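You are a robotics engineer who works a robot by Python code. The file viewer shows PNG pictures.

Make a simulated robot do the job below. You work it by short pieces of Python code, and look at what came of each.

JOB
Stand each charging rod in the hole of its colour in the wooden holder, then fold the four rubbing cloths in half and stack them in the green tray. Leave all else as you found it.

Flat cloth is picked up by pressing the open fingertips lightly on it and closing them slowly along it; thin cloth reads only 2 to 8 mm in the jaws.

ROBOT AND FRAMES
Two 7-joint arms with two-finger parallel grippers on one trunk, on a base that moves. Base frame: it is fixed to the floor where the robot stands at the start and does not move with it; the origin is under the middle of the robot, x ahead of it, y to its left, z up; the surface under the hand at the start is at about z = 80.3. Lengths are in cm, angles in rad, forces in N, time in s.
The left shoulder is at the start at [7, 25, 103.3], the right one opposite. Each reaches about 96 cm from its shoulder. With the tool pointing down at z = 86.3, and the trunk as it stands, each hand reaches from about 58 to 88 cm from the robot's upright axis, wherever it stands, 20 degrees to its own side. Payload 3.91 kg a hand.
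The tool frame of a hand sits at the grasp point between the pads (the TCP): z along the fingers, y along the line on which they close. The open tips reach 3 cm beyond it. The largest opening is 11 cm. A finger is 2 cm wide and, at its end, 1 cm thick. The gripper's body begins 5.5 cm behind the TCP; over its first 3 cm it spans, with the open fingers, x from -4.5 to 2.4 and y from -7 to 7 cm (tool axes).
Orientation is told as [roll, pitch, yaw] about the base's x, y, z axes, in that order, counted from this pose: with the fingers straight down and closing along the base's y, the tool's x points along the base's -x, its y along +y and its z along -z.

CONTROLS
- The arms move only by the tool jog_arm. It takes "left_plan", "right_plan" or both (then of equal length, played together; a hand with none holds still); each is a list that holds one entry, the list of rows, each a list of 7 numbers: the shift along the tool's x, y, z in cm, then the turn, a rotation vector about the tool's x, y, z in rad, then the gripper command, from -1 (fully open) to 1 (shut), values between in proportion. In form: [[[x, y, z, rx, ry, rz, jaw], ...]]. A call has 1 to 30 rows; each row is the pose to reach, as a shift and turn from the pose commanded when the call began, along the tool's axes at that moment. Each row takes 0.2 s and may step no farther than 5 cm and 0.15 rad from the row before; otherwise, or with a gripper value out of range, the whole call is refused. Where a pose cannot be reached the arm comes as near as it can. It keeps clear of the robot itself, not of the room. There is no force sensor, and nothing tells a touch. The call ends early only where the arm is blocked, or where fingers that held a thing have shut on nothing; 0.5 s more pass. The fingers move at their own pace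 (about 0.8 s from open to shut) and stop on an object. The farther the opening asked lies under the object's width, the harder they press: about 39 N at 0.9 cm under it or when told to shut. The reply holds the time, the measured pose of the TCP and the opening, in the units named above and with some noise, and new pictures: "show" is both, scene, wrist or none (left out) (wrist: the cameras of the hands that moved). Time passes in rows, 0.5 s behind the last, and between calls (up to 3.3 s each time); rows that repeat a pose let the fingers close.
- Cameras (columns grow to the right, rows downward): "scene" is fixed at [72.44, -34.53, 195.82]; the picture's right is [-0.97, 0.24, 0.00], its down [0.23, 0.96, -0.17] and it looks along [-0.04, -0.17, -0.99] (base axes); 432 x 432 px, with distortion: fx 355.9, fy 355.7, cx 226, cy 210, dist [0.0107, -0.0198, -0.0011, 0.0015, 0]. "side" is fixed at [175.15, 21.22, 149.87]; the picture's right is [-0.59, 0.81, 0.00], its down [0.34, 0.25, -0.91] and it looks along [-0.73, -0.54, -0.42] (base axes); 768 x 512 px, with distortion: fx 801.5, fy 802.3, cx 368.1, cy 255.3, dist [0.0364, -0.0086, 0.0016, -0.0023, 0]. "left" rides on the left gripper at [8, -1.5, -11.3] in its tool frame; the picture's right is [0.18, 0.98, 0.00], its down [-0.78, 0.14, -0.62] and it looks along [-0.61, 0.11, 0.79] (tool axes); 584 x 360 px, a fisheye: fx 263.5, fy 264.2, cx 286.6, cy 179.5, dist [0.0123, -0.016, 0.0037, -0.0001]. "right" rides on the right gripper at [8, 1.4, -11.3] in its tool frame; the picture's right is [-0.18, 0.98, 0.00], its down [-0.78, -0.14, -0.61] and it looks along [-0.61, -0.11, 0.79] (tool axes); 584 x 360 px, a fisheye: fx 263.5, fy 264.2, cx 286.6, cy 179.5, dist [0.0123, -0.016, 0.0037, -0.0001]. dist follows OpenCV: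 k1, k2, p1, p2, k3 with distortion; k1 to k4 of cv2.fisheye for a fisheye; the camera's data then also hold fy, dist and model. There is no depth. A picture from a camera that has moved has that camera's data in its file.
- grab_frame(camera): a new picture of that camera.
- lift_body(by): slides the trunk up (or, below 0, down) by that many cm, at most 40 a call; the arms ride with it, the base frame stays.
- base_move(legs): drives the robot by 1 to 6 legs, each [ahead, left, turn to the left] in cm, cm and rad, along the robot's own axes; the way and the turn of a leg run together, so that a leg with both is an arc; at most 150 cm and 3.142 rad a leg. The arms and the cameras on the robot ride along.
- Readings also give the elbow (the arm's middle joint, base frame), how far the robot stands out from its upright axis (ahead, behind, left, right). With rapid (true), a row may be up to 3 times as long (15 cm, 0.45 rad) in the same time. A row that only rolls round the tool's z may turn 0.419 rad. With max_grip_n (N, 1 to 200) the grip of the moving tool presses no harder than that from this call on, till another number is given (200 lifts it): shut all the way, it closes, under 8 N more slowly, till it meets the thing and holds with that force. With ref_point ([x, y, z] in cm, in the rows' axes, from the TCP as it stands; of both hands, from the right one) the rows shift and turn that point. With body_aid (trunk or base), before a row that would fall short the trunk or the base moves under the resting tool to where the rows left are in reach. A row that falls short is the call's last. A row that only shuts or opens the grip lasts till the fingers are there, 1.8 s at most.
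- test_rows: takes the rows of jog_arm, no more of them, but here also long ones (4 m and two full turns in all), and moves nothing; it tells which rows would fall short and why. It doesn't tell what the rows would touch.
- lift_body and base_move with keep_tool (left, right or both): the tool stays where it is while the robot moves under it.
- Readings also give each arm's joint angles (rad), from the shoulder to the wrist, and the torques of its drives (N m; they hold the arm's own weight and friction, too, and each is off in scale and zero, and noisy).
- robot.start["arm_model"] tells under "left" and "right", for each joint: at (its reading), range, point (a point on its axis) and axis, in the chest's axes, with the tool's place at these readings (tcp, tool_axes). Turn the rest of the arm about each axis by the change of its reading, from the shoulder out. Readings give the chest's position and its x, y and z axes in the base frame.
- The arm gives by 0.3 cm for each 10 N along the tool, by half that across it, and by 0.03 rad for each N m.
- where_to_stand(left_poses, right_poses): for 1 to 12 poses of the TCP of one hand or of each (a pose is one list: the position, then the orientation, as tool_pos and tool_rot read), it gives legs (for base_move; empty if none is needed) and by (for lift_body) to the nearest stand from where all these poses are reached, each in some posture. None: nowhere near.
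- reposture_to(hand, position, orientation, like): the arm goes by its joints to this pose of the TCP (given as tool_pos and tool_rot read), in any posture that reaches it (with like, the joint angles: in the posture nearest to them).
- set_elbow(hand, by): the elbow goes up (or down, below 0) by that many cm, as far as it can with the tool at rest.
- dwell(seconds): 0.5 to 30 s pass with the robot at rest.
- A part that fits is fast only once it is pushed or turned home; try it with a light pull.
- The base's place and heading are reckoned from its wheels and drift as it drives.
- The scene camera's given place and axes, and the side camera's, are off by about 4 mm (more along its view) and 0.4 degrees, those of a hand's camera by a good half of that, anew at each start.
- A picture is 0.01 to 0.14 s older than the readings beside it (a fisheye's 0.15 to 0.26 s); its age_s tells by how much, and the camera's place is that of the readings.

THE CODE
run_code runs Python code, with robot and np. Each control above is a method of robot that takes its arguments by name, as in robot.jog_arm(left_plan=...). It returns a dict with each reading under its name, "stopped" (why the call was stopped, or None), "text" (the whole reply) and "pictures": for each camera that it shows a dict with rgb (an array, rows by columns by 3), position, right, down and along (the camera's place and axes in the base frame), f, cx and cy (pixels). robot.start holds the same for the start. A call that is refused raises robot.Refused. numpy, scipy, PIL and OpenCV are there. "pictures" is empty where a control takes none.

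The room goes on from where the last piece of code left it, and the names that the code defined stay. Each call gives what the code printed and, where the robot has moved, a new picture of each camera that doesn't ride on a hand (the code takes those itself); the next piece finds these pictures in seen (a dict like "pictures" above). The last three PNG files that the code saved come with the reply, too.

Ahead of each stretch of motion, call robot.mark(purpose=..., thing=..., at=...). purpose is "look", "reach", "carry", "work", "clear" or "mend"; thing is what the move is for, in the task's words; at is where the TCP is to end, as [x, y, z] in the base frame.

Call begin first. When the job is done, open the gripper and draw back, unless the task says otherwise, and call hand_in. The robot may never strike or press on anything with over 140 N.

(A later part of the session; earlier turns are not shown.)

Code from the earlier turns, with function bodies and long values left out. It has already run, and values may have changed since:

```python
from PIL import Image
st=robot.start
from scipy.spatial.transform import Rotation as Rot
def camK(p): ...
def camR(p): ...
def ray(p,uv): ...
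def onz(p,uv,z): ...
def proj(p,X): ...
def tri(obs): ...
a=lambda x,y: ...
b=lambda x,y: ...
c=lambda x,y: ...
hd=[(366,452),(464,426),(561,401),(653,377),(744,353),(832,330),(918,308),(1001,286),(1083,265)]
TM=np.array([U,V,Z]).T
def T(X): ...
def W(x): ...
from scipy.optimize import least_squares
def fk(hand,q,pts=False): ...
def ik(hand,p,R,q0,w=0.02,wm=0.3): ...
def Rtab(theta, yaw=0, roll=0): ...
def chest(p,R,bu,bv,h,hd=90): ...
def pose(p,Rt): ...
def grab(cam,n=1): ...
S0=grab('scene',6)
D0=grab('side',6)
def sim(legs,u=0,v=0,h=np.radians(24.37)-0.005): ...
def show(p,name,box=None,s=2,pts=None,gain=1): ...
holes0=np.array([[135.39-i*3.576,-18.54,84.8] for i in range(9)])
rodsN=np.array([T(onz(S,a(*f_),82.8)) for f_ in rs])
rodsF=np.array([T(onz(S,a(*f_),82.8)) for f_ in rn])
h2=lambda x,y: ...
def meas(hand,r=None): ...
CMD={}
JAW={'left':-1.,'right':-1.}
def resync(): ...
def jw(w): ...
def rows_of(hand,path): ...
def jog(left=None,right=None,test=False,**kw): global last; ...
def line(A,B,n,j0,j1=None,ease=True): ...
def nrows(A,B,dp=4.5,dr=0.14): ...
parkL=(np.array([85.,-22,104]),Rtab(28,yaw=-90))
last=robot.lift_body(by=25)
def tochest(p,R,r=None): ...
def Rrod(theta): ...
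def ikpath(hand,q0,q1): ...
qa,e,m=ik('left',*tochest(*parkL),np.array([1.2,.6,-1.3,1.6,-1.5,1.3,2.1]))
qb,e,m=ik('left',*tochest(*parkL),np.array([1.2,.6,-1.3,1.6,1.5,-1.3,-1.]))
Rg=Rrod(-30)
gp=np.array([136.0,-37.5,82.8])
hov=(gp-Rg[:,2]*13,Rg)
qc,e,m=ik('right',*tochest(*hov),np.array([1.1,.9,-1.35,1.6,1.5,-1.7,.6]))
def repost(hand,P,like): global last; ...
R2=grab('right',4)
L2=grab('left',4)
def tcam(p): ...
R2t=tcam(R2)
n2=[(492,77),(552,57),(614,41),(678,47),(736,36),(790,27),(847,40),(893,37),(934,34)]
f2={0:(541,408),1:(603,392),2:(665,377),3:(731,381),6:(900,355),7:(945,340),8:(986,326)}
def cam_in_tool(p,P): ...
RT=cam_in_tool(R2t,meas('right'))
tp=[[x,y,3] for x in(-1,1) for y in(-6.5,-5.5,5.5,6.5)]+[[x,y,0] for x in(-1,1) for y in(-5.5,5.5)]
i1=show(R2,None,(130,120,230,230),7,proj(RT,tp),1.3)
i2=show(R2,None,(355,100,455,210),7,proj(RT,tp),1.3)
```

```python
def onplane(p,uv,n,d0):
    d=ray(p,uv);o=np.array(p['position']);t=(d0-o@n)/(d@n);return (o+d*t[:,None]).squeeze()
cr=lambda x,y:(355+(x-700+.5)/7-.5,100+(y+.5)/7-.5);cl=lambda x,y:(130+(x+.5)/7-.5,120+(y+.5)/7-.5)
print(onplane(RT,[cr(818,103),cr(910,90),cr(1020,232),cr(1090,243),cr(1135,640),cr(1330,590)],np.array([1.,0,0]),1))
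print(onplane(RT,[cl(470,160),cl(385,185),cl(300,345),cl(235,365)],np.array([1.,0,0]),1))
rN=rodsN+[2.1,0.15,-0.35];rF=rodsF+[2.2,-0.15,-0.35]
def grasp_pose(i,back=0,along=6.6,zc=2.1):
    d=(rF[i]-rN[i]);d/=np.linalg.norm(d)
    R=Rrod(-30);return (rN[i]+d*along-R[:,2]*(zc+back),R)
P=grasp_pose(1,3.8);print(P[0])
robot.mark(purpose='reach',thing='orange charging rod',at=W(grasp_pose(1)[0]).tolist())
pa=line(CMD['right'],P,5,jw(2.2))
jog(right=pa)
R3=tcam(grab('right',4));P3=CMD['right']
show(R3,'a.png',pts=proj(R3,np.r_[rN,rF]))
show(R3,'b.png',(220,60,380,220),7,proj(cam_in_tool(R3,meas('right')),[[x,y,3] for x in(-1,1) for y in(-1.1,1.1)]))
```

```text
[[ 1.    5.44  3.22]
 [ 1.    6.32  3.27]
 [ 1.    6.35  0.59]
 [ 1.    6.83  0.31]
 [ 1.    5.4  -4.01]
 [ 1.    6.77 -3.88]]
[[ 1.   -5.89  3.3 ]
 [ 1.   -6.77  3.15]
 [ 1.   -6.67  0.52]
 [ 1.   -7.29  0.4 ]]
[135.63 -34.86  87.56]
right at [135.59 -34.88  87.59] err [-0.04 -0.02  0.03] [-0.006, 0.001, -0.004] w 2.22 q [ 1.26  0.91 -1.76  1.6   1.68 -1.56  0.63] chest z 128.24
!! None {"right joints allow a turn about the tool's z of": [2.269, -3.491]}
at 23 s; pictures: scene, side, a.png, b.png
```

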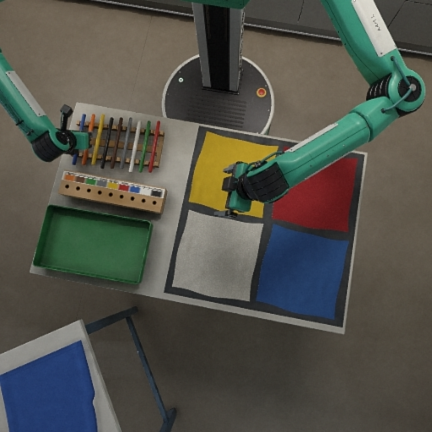

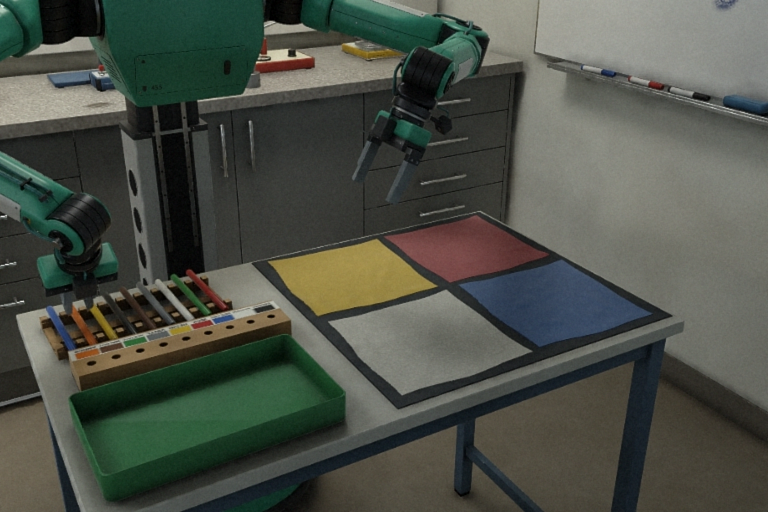

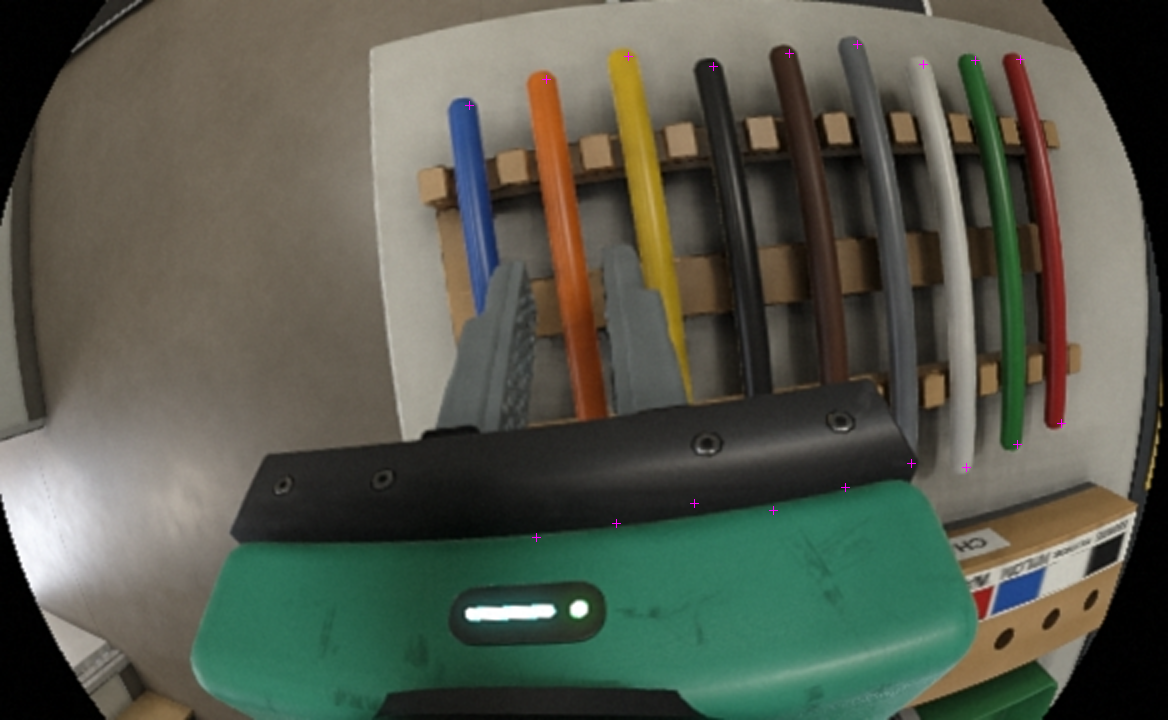

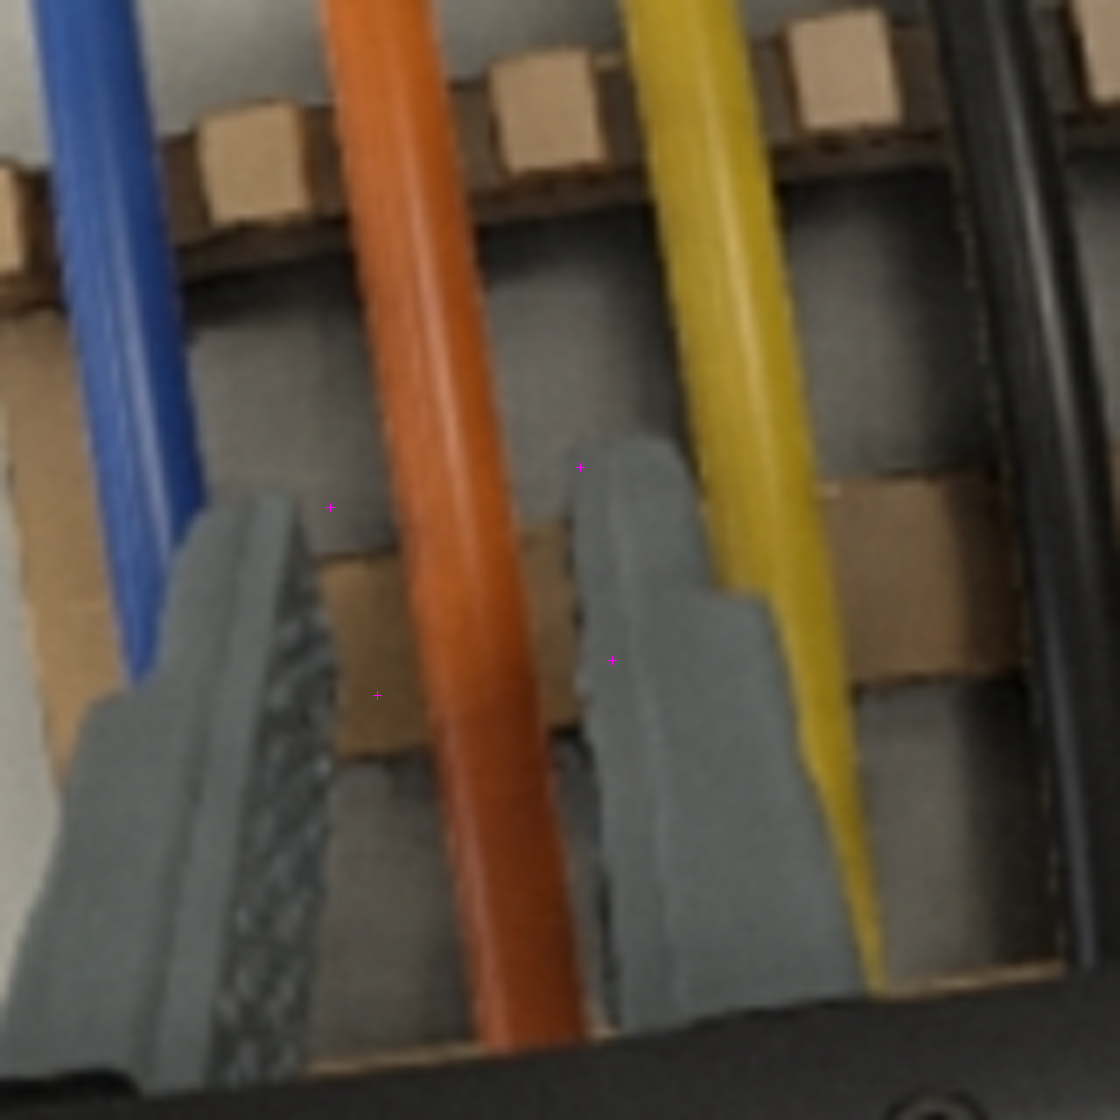

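```python
def jog(left=None,right=None,test=False,quiet=False,**kw):
    global last
    args={}
    if left is not None: args['left_plan']=[rows_of('left',left)]
    if right is not None: args['right_plan']=[rows_of('right',right)]
    if test: return robot.test_rows(**args)
    r=robot.jog_arm(**args,**kw);last=r
    extra={k:v for k,v in r.items() if k not in st and k not in('pictures',) and 'joints allow' not in k}
    bad=bool(r['stopped']) or any('short' in k for k in extra)
    for h,pa in(('left',left),('right',right)):
        if pa is None: continue
        m=meas(h);JAW[h]=pa[-1][2]
        e=m[0]-pa[-1][0];er=Rot.from_matrix(m[1]@pa[-1][1].T).as_rotvec()
        if not quiet: print(h,'at',m[0],'err',e,np.round(er,3).tolist(),'w',r[h+'_gripper_width'],'q',np.array(r[h+'_joint angles']),'cz',r['chest position'][2],'t',r['time'])
        CMD[h]=(np.array(pa[-1][0],float),pa[-1][1])
        if bad: CMD[h]=m
    if bad or extra: print('!!',r['stopped'],extra)
    if bad: raise RuntimeError('stopped')
    return r
CMD['right']=P
G=grasp_pose(1)
pa=line(P,G,4,jw(2.2))+[(*G,jw(2.2))]+[(*G,1.)]
jog(right=pa,max_grip_n=20)
print(last['text'])
R4=tcam(grab('right',4));P4=CMD['right']
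show(R4,'a.png',pts=proj(R4,np.r_[rN,rF]))
```

```text
right at [135.78 -36.76  84.3 ] err [ 0.02 -0.01  0.03] [0.0, 0.003, -0.003] w 1.07 q [ 1.22  0.92 -1.79  1.6   1.65 -1.49  0.64] cz 128.26 t 25.7
time: 25.7
left_tool_pos: [68.33, -55.08, 104.01]
left_tool_rot: [0.0, -0.49, -0.426]
left_gripper_width: 11.0
left_joint angles: [1.216, 0.754, -1.251, 1.641, -1.482, 1.3, 2.351]
left_joint torques: [20.72, 3.75, 13.66, 3.17, 0.45, -0.73, -0.04]
left_elbow: [25.71, -65.68, 118.3]
right_tool_pos: [108.51, -89.51, 84.3]
right_tool_rot: [0.004, 0.523, 1.211]
right_gripper_width: 1.07
right_joint angles: [1.215, 0.916, -1.794, 1.604, 1.653, -1.487, 0.635]
right_joint torques: [21.45, 5.33, 8.42, 1.63, 0.24, -0.12, -0.14]
right_elbow: [121.8, -111.9, 118.91]
right joints allow a turn about the tool's z of: [2.269, -3.491]
trunk travel left (down, up): [-71.8, 22.2]
robot x, y, heading: [58.45, -118.3, 1.167]
stands out: [69.0, 29.0, 59.0, 63.0]
chest position: [58.69, -118.2, 128.26]
chest axes: [[0.3942, 0.919, -0.004], [-0.919, 0.3942, 0.0003], [0.0019, 0.0036, 1.0]]
at 26 s; pictures: scene, side, a.png
```

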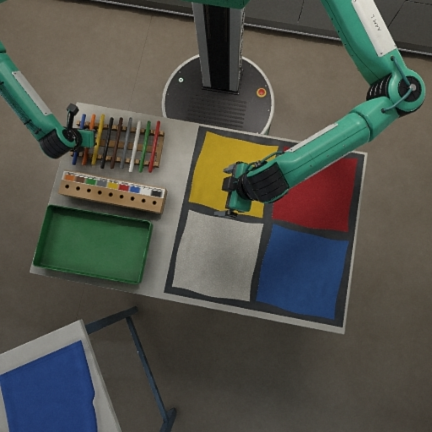

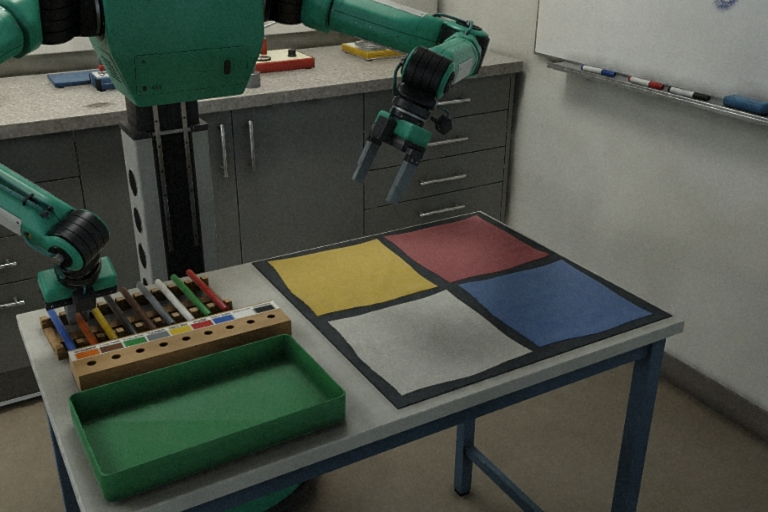

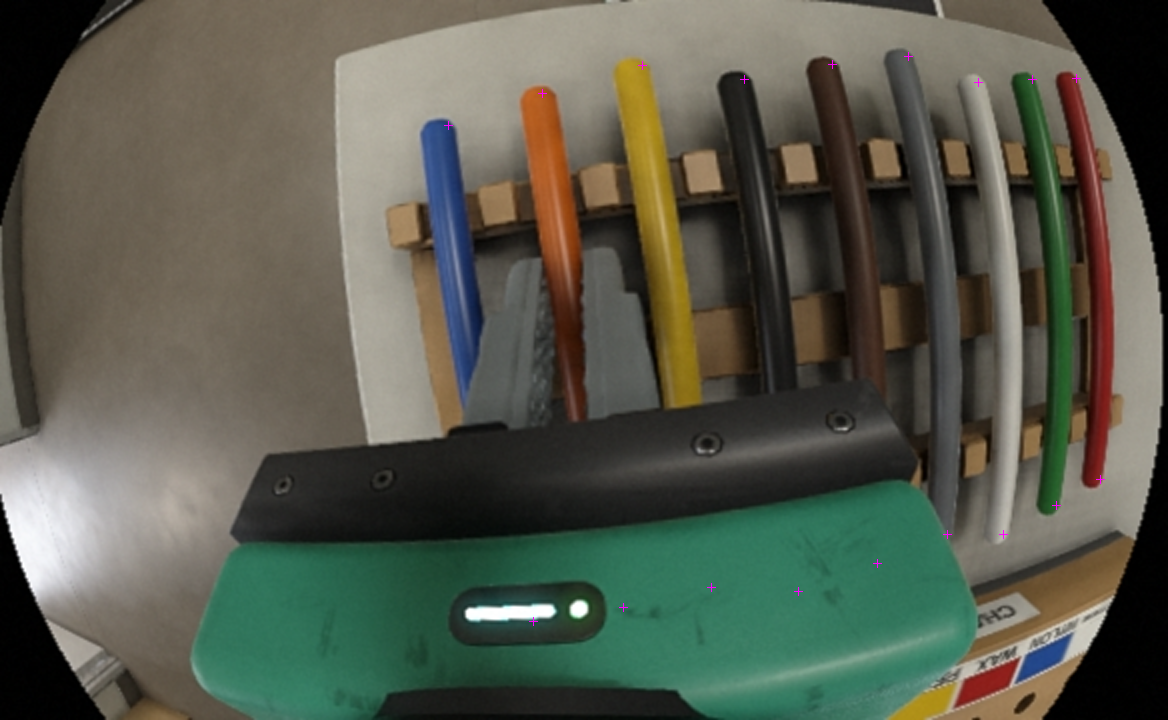

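```python
from scipy.interpolate import PchipInterpolator
def spline(wps,dp=4.0,dr=0.135,ramp=0.22,n=None):
    """wps: list of (pos,R,jaw); smooth path through them, first is the start"""
    Pp=np.array([w[0] for w in wps],float);Rs=Rot.from_matrix([w[1] for w in wps]);J=np.array([w[2] for w in wps],float)
    seg=np.maximum(np.linalg.norm(np.diff(Pp,axis=0),axis=1)/dp,(Rs[1:]*Rs[:-1].inv()).magnitude()/dr);seg=np.maximum(seg,1e-3)
    s=np.r_[0,np.cumsum(seg)];rv=(Rs*Rs[0].inv()).as_rotvec()
    fp=PchipInterpolator(s,Pp);fr=PchipInterpolator(s,rv)
    ss=np.linspace(0,s[-1],600);pp=fp(ss);rr=Rot.from_rotvec(fr(ss))
    c_=np.r_[0,np.cumsum(np.maximum(np.linalg.norm(np.diff(pp,axis=0),axis=1)/dp,(rr[1:]*rr[:-1].inv()).magnitude()/dr)+1e-9)]
    n=n or int(np.ceil(c_[-1]+1.6))
    w=np.ones(n)
    if n>=3: w[0]=0.45;w[-1]=0.3
    if n>=6: w[-2]=0.7
    t=np.cumsum(w)/w.sum()*c_[-1];st_=np.interp(t,c_,ss)
    return [(fp(x),(Rot.from_rotvec(fr(x))*Rs[0]).as_matrix(),float(np.interp(x,s,J))) for x in st_]
ZC=2.1;AL=6.6
def cp(c_,th): 
    R=Rrod(th);return (np.array(c_,float)-R[:,2]*ZC,R)
def carry_path(i,tip):
    G=CMD['right'];c0=G[0]+G[1][:,2]*ZC;ce=np.array(tip)+[0,0,AL]
    du=ce[0]-c0[0]
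    w=[(*G,1),(*cp(c0+[0,0,3],-29),1),(*cp([c0[0]+0.35*du,c0[1]+0.5,90.5],-5),1),(*cp([c0[0]+0.85*du,-32,ce[2]+.3],32),1),(*cp([ce[0],-24.5,ce[2]+.6],56),1),(*cp(ce,60),1)]
    return spline(w)
holes=holes0+[1.85,-0.05,-0.2]
pa=carry_path(1,holes[0]+[0,-1.2,2.2]);print(len(pa));print(jog(right=pa,test=True)['text'])
robot.mark(purpose='carry',thing='orange charging rod',at=W(cp(holes[0]+[0,0,AL-2.5],60)[0]).tolist())
jog(right=pa)
R5=tcam(grab('right',4));P5=CMD['right'];L5=tcam(grab('left',4));S5=tcam(grab('scene',4));D5=tcam(grab('side',4))
show(R5,'a.png',pts=proj(R5,holes));show(L5,'b.png',(230,100,330,220),8,gain=1.3);show(D5,'c.png',(0,200,200,420),5,gain=1.3)
```

```text
15
every row is in reach
right at [137.37 -21.62  94.42] err [ 0.01 -0.02 -0.03] [-0.003, -0.002, 0.002] w 1.07 q [ 1.04  1.19 -1.62  1.95 -0.07 -0.73  1.61] cz 128.33 t 29.2
at 29 s; pictures: scene, side, a.png, b.png, c.png
```

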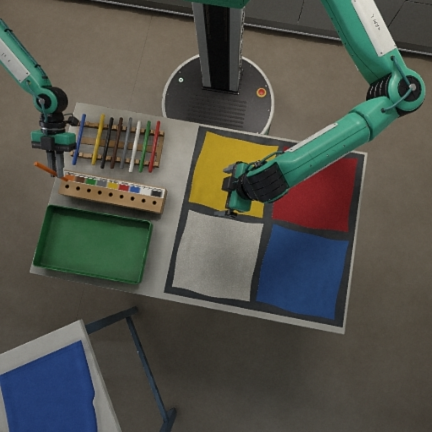

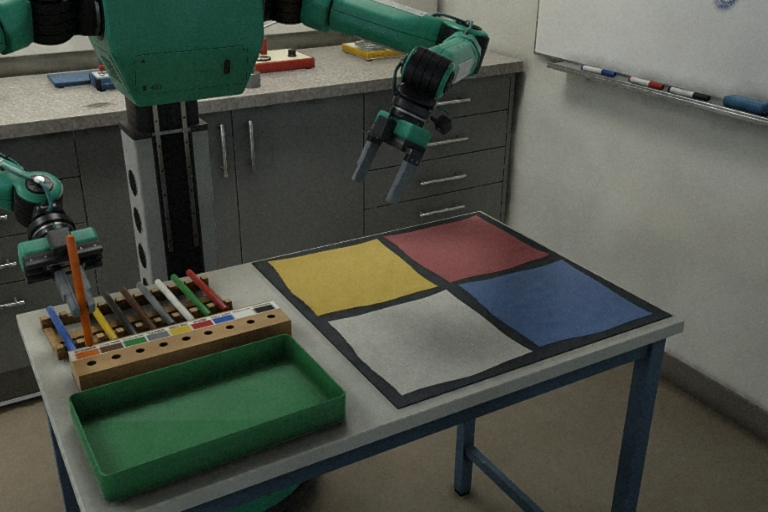

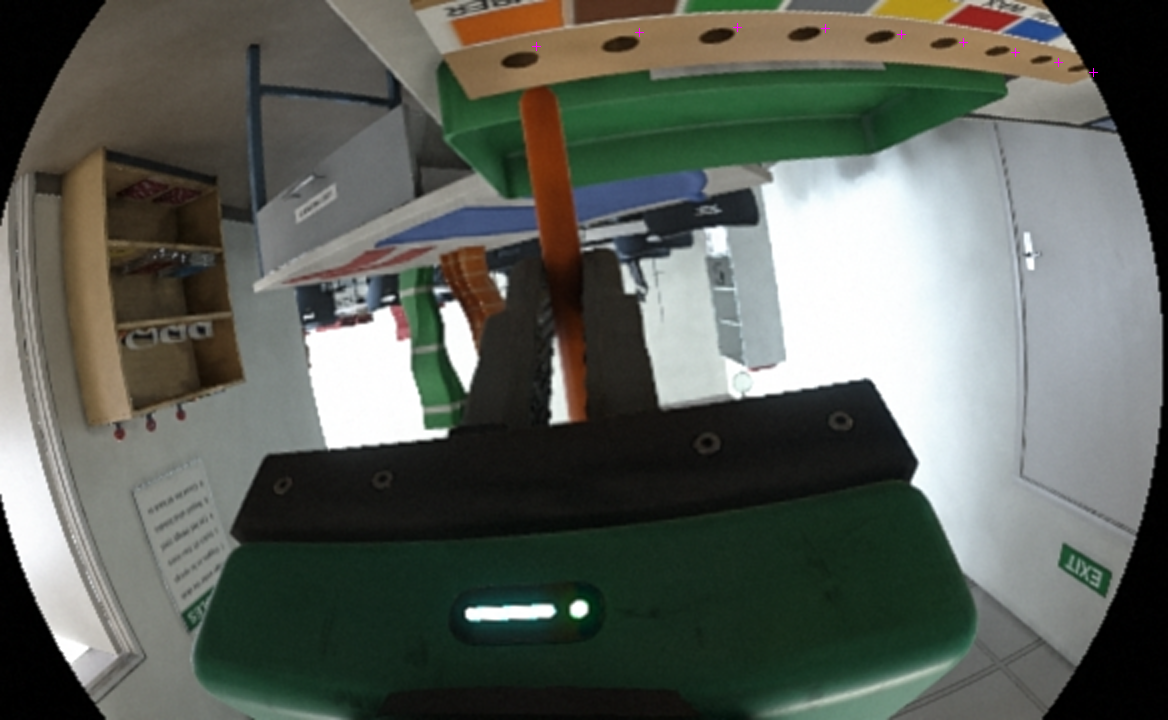

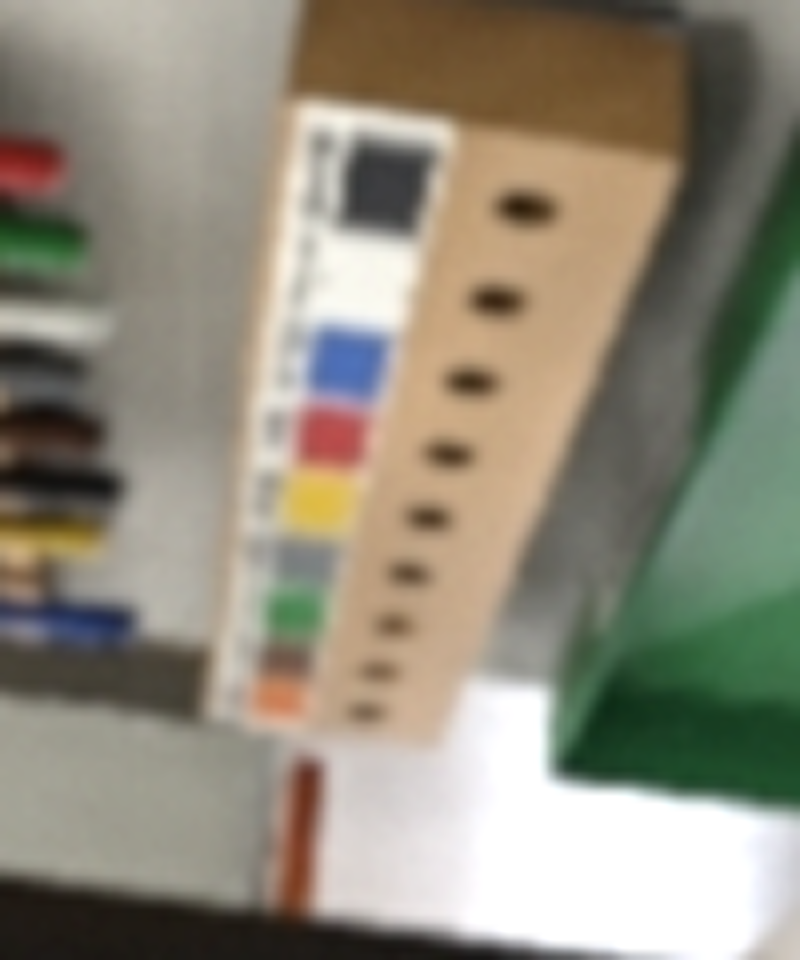

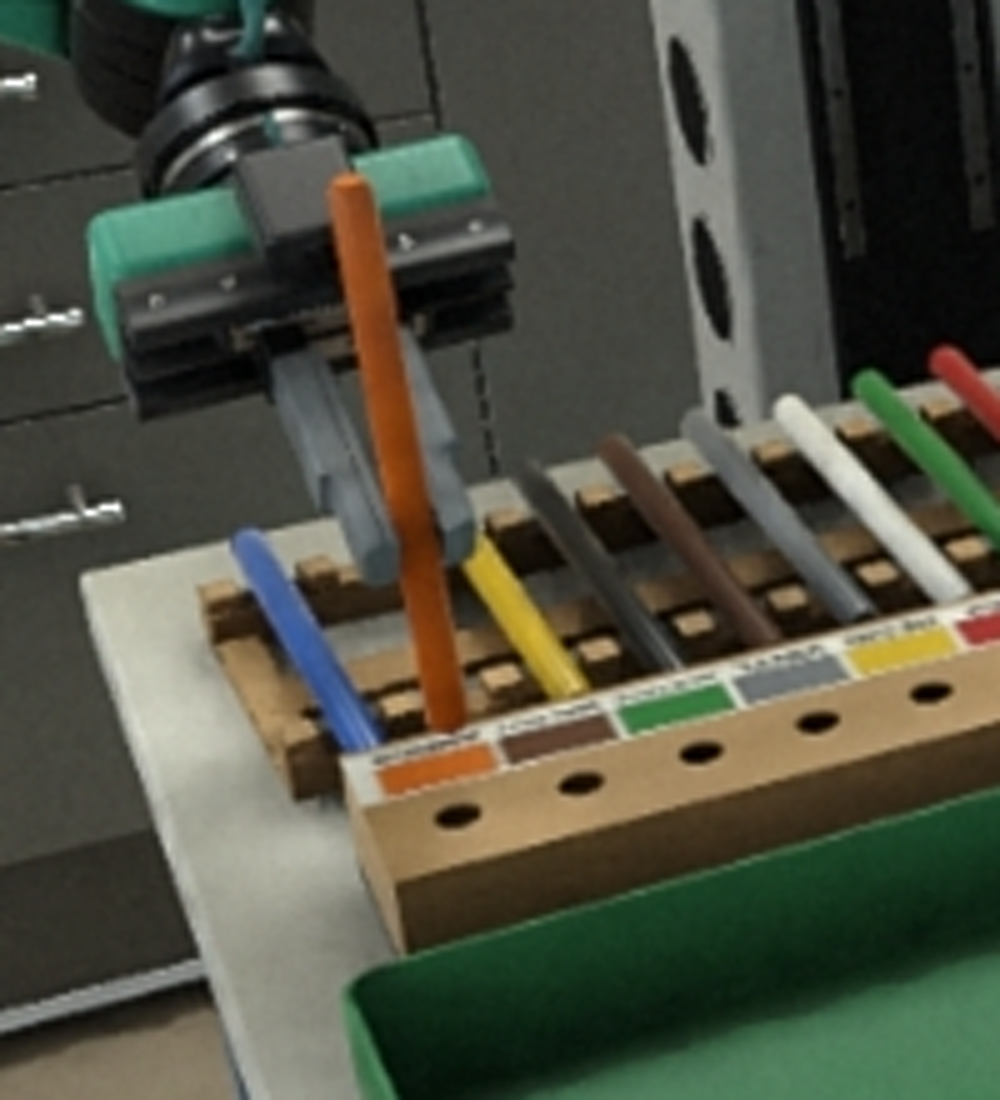

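```python
from scipy.ndimage import map_coordinates
def blob(p,X,rad=0.7,guess=None):
    """centroid of dark hole near projection of X"""
    g=p['rgbf'].mean(2) if 'rgbf' in p else p['rgb'].mean(2)
    th=np.linspace(0,2*np.pi,24,endpoint=False)
    ring=proj(p,np.array(X)+np.c_[np.cos(th),np.sin(th),0*th]*rad);c0=ring.mean(0);dv=ring-c0
    A=np.c_[np.cos(th),np.sin(th)];M=np.linalg.lstsq(A,dv,rcond=None)[0]  # unit circle -> px
    c1=np.array(guess if guess is not None else c0,float)
    gx,gy=np.meshgrid(np.linspace(-1.7,1.7,35),np.linspace(-1.7,1.7,35));m=np.hypot(gx,gy)<=1.7;q=np.c_[gx[m],gy[m]]
    for it in range(8):
        uv=c1+q@M;val=map_coordinates(g,[uv[:,1],uv[:,0]],order=1,mode='nearest')
        bg=np.percentile(val,75);w=np.clip(bg*0.85-val,0,None)
        c1=(uv*w[:,None]).sum(0)/max(w.sum(),1e-9)
    return c1
def moved(p,x):
    q=dict(p);Rm=Rot.from_rotvec(x[:3]).as_matrix()
    q['position']=p['position']+x[3:6]
    for k in('right','down','along'): q[k]=Rm@p[k]
    return q
def fitcam(p,X,uv,sr=0.01,stt=(1.5,1.5,.6),sp=0.3):
    f=lambda x:np.r_[((proj(moved(p,x),X)-uv)/sp).ravel(),x[:3]/sr,x[3:]/np.array(stt)]
    r=least_squares(f,np.zeros(6));q=moved(p,r.x);return q,r.x,proj(q,X)-uv
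St=tcam(S0);Dt=tcam(D0)
uvS=np.array([blob(St,h) for h in holes0]);print(onz(St,uvS,84.8).T)
HS=onz(St,uvS,84.8);k=np.arange(9);H=np.c_[np.polyval(np.polyfit(k,HS[:,0],1),k),np.polyval(np.polyfit(k,HS[:,1],1),k),np.full(9,84.8)];print(H.T)
uvD=np.array([blob(Dt,h,guess=b(*g)) for h,g in zip(H,hd)]);Dc,xD,e=fitcam(Dt,H,uvD,0.007,(.5,.5,.5));print(xD,e.T)
gl=[(525,207),(497,299),(471,382),(448,454),(428,517),(409,573),(393,625),(378,670),(366,712)][::-1]
gl=[(230+(x+.5)/8-.5,100+(y+.5)/8-.5) for x,y in gl]
uvL=np.array([blob(L5,h,guess=g) for h,g in zip(H,gl)]);Lc,xL,e=fitcam(L5,H,uvL);print(xL,e.T)
gr=[h2(*x) for x in[(519,59),(621,43),(717,36),(805,33),(880,37),(944,43),(997,51),(1041,59)]]
uvR=np.array([blob(R5,h+[2.4,0,0],guess=g) for h,g in zip(H,gr)]);Rc,xR,e=fitcam(R5,H[:8],uvR,0.01,(3,1.5,1));print(np.round(xR,3).tolist(),e.T)
def centerline(p,A,B,score,n=12,half=1.3,rad=0.6):
    out=[];im=p['rgbf']
    for s in np.linspace(0,1,n):
        X=np.array(A)*(1-s)+np.array(B)*s;c0=proj(p,X);t=proj(p,X+(np.array(B)-A)*0.01)-c0;t/=np.linalg.norm(t);nn=np.array([-t[1],t[0]])
        sc_=p['f']/np.linalg.norm(X-p['position']);o=np.linspace(-half,half,61)*sc_
        for it in range(3):
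            uv=c0+o[:,None]*nn;col=np.stack([map_coordinates(im[:,:,k],[uv[:,1],uv[:,0]],order=1,mode='nearest') for k in range(3)],1)
            w=score(col);w=np.clip((w-w.min())/(w.max()-w.min()+1e-9)*2.5-0.75,0,1);c0=(uv*w[:,None]).sum(0)/w.sum()
        out.append(c0)
    return np.array(out)
tip0=H[0]+[-0.4,-1.5,2.0]
ims=[]
for p,s,wd in((Rc,4,(75,100)),(Dc,6,(50,66)),(Lc,12,(25,33)),(S5,12,(25,33))):
    pts=proj(p,np.array([tip0+[0,0,z] for z in(0,2,4,10,14,17.9)]+[H[0]]));c0=pts[1 if p is not Dc and p is not S5 else 2]
    im=show(p,None,(c0[0]-wd[0],c0[1]-wd[1],c0[0]+wd[0],c0[1]+wd[1]),s,pts,1.3);cv=np.zeros((800,600,3),np.uint8);cv[:im.shape[0],:im.shape[1]]=im[:800,:600];ims.append(cv)
Image.fromarray(np.vstack([np.hstack(ims[:2]),np.hstack(ims[2:])])).save('a.png')
```

```text
[[135.4  131.82 128.24 124.67 121.06 117.51 113.94 110.32 106.77]
 [-18.49 -18.51 -18.5  -18.51 -18.5  -18.5  -18.53 -18.53 -18.54]
 [ 84.8   84.8   84.8   84.8   84.8   84.8   84.8   84.8   84.8 ]]
[[135.4  131.82 128.24 124.66 121.08 117.5  113.92 110.34 106.76]
 [-18.49 -18.5  -18.5  -18.51 -18.51 -18.52 -18.52 -18.53 -18.53]
 [ 84.8   84.8   84.8   84.8   84.8   84.8   84.8   84.8   84.8 ]]
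[-0.    0.   -0.   -0.77 -1.13 -0.57] [[ 0.15  0.13  0.1   0.07  0.04 -0.05 -0.18 -0.08 -0.21]
 [-0.01 -0.   -0.05 -0.05 -0.03 -0.01  0.06  0.01  0.09]]
[ 0.   -0.    0.   -0.77  0.09  0.01] [[ 0.    0.06 -0.01  0.15 -0.1  -0.16 -0.05 -0.01  0.13]
 [ 0.08 -0.01  0.05  0.05 -0.08 -0.11 -0.01 -0.    0.04]]
[-0.0, 0.017, 0.005, -2.262, -0.469, 0.045] [[ 0.25 -0.3  -0.05 -0.05  0.09  0.13  0.02 -0.07]
 [-0.03  0.01 -0.06  0.03  0.01  0.02 -0.    0.04]]
at 29 s; pictures: a.png
```

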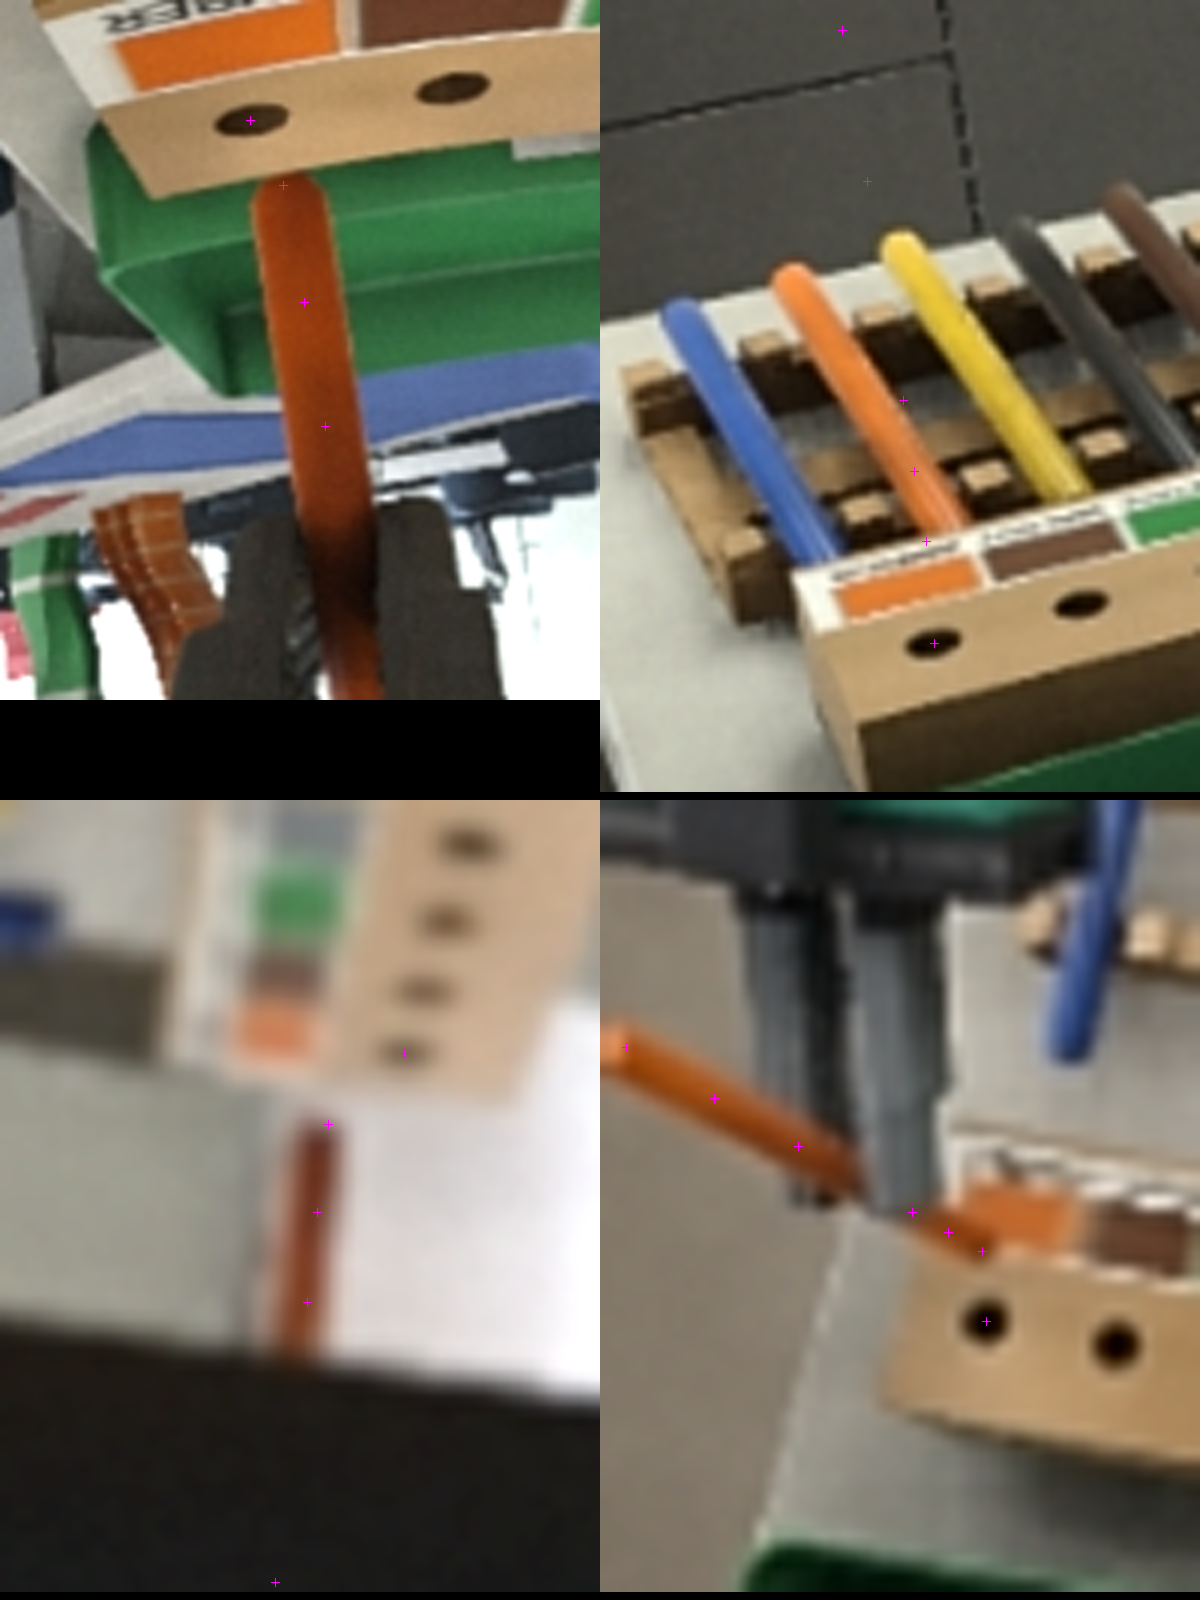

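```python
RAD=0.6
def sample(im,uv): return np.stack([map_coordinates(im[:,:,k],[uv[...,1],uv[...,0]],order=1,mode='nearest') for k in range(3)],-1)
def lateral(p,A,B,rng=0.7,n=25):
    """offset (cm) across the line of sight of the rod piece A-B; returns normal, offset, score curve"""
    A=np.array(A,float);B=np.array(B,float);d=(B-A)/np.linalg.norm(B-A);nn=np.cross(d,(A+B)/2-p['position']);nn/=np.linalg.norm(nn)
    o=np.arange(-rng-RAD-.2,rng+RAD+.2001,0.02);X=A+np.linspace(0,1,n)[:,None,None]*(B-A)+o[None,:,None]*nn
    uv=proj(p,X.reshape(-1,3)).reshape(n,len(o),2);col=np.sqrt(np.maximum(sample(p['rgbf'],uv),0))
    pxcm=np.linalg.norm((A+B)/2-p['position'])/p['f']
    from scipy.ndimage import gaussian_filter1d
    g=np.linalg.norm(gaussian_filter1d(col,0.6*pxcm/0.02,axis=1,order=1),axis=2).mean(0)
    offs=np.arange(-rng,rng+1e-6,0.01);sc_=np.sqrt(np.interp(offs-RAD,o,g)*np.interp(offs+RAD,o,g))
    return nn,offs[np.argmax(sc_)],sc_.max()/np.median(sc_)
def fitrod(cams,tip,verbose=True):
    segs={'R':[(0.7,2.2),(2.2,4)],'D':[(0.7,4),(10,13.5),(13.5,17)],'L':[(0.7,2.5),(2.5,4.5)],'S':[(0.7,3),(10,13.5),(13.5,17)]}
    wt={'R':1/.03,'D':1/.06,'L':1/.08,'S':1/.12}
    x=np.array([tip[0],tip[1],0,0])
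    for it in range(2):
        A=[];bb=[];log=[]
        for k,p in cams.items():
            for z0,z1 in segs[k]:
                pt=lambda z:np.array([x[0]+x[2]*z,x[1]+x[3]*z,tip[2]+z])
                nn,o,q=lateral(p,pt(z0),pt(z1),0.6 if it==0 else 0.35);zm=(z0+z1)/2
                A.append(wt[k]*np.array([nn[0],nn[1],nn[0]*zm,nn[1]*zm]));bb.append(wt[k]*o);log.append((k,wt[k]))
        A=np.array(A+[[0,0,50,0],[0,0,0,50]]);bb=np.array(bb+[-50*x[2],-50*x[3]])
        dx=least_squares(lambda y:A@y-bb,np.zeros(4),loss='soft_l1').x;x=x+dx
    res=(A@dx-bb)
    if verbose: print('   res',' '.join('%s%+.2f'%(k,r_/w_) for (k,w_),r_ in zip(log,res)))
    return x
x=fitrod({'R':Rc,'D':moved(D5,xD),'L':Lc,'S':S5},tip0);print(x[:2]-H[0,:2],np.round(x[2:],4).tolist())
print('told tip',P5[0]+P5[1][:,2]*ZC-[0,0,AL])
```

```text
res R+0.01 R-0.01 D-0.01 D-0.04 D+0.01 L+0.01 L-0.01 S+0.01 S+0.02 S-0.03
[-0.41 -1.58] [0.0195, 0.0051]
told tip [137.24 -19.79  86.8 ]
at 29 s; pictures: none, as the robot has not moved
```

```python
Rins=Rot.from_rotvec([0.004,-0.016,0]).as_matrix()@Rrod(60)
tipT=Rrod(60).T@np.array([0,0,-AL])+[0,0,ZC]   # rod tip in tool frame
def tp(tip): return (np.array(tip,float)-Rins@tipT,Rins)
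OFF=np.array([137.65,-18.21,84.8])-H[0]
def check(k,tag='a.png'):
    """measure rod tip against hole k"""
    R_=tcam(grab('right',2));L_=tcam(grab('left',3));S_=tcam(grab('scene',3));D_=tcam(grab('side',3))
    Lk=moved(L_,xL);Dk=moved(D_,xD)
    tip=CMD['right'][0]+CMD['right'][1]@tipT-OFF
    # holder: free holes tell whether it has moved, and fix the right camera
    free=[j for j in range(9) if j not in DONE and j!=k]
    Rk=moved(R_,xR)
    vis=[j for j in range(9) if j not in DONE and 8<proj(Rk,H[j])[1] and proj(Rk,H[j])[0]<520]
    uv=np.array([blob(Rk,H[j]) for j in vis]);Rk2,xx,e=fitcam(Rk,H[vis],uv,0.003,(.3,.15,.15))
    print('   R refit',xx[3:],np.abs(e).max().round(2),end=' ')
    if free: print('S holes',(onz(S_,[blob(S_,H[j]) for j in free],84.8).reshape(-1,3)-H[free]).mean(0)[:2],'L holes px',np.mean([blob(Lk,H[j])-proj(Lk,H[j]) for j in free],0))
    cams={'R':Rk2,'D':Dk,'L':Lk,'S':S_}
    x=fitrod(cams,tip);print('   tip-hole',x[:2]-H[k,:2],'lean',np.round(x[2:],3).tolist())
    ims=[]
    for p,s,wd in((Rk2,4,(50,60)),(Dk,6,(33,40)),(Lk,8,(25,30)),(S_,8,(25,30))):
        pts=proj(p,np.array([[x[0]+x[2]*z,x[1]+x[3]*z,tip[2]+z] for z in(0,2,4,10)]+[H[k]]));c0=pts[0]+[0,25 if p is Rk2 else 0]
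        im=show(p,None,(c0[0]-wd[0],c0[1]-wd[1],c0[0]+wd[0],c0[1]+wd[1]),s,pts,1.3);cv=np.zeros((480,400,3),np.uint8);cv[:im.shape[0],:im.shape[1]]=im[:480,:400];ims.append(cv)
    Image.fromarray(np.hstack(ims)).save(tag)
    return x,cams
DONE=[]
pa=spline([(*CMD['right'],1),(*tp(H[0]+OFF+[0,-0.2,1.4]),1),(*tp(H[0]+OFF+[0,0,0.8]),1)],dp=1.5);print(len(pa))
jog(right=pa)
x,cams=check(0)
```

```text
4
right at [137.66 -20.01  93.26] err [0.01 0.05 0.02] [-0.001, 0.003, 0.004] w 1.07 q [ 1.06  1.15 -1.65  1.89 -0.1  -0.7   1.64] cz 128.26 t 30.2
   R refit [ 0.01 -0.07  0.11] 0.34 S holes [ 0.   -0.01] L holes px [ 0.07 -0.03]
   res R+0.00 R-0.01 D-0.01 D-0.04 D+0.02 L+0.02 L+0.01 S-0.09 S-0.01 S-0.01
   tip-hole [-0.02 -0.  ] lean [0.007, 0.004]
at 30 s; pictures: scene, side, a.png
```

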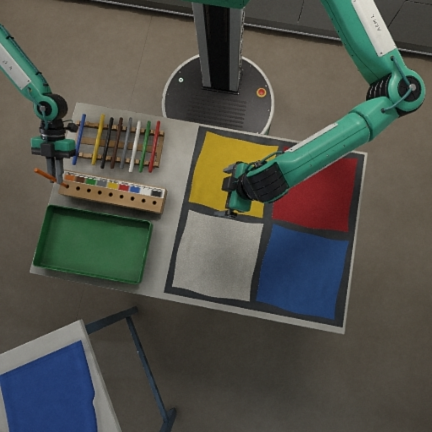

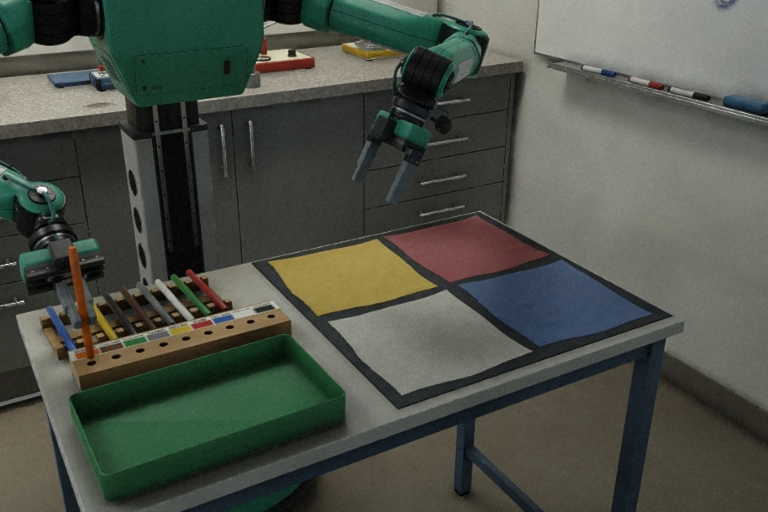

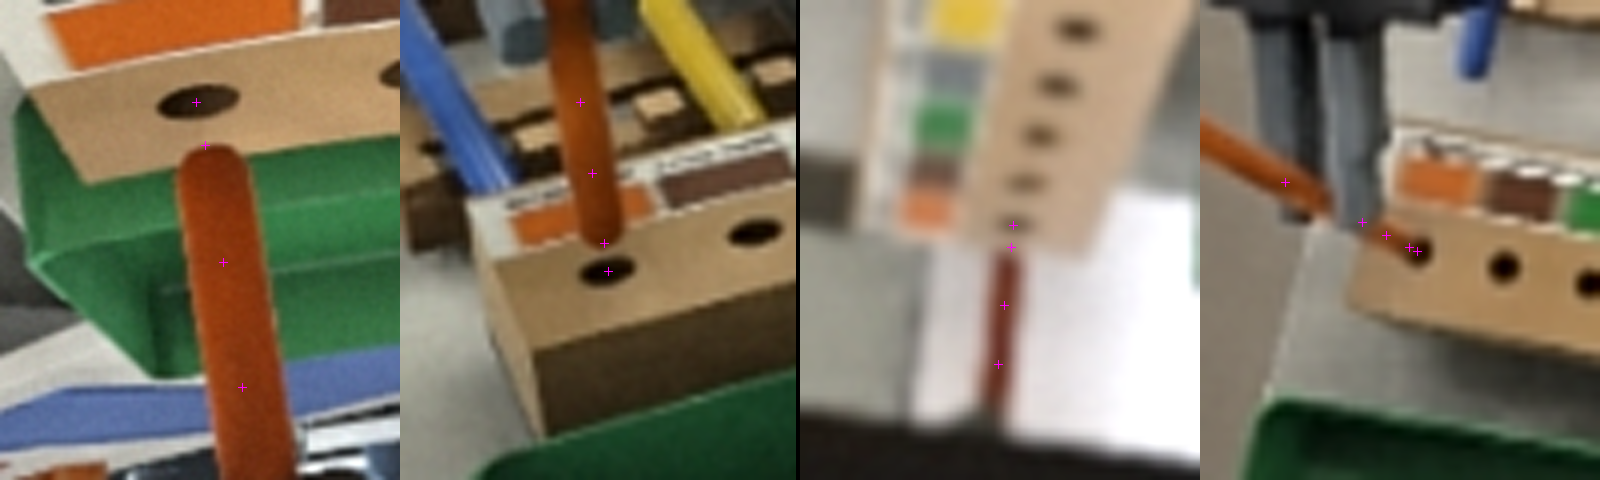

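```python
t0=H[0]+OFF+[0.02,0,0]
pa=[(*tp(t0+[0,0,z]),1) for z in(0.3,-0.2,-0.9,-1.8,-2.6,-3.0)]
jog(right=pa);print(last['right_joint torques'])
R6=tcam(grab('right',2));D6=moved(tcam(grab('side',3)),xD)
show(R6,'a.png');show(D6,'b.png',(0,220,200,420),5,pts=proj(D6,np.r_[H,[H[0]+[0,0,z] for z in(13,14,15,16)]]),gain=1.3)
```

```text
right at [137.7  -20.07  89.4 ] err [ 0.03 -0.01 -0.04] [-0.003, 0.002, 0.003] w 1.07 q [ 0.97  1.11 -1.62  1.82 -0.2  -0.68  1.71] cz 128.26 t 31.7
[18.14, 9.45, 8.91, 2.44, -0.74, 0.01, -0.04]
at 32 s; pictures: scene, side, a.png, b.png
```

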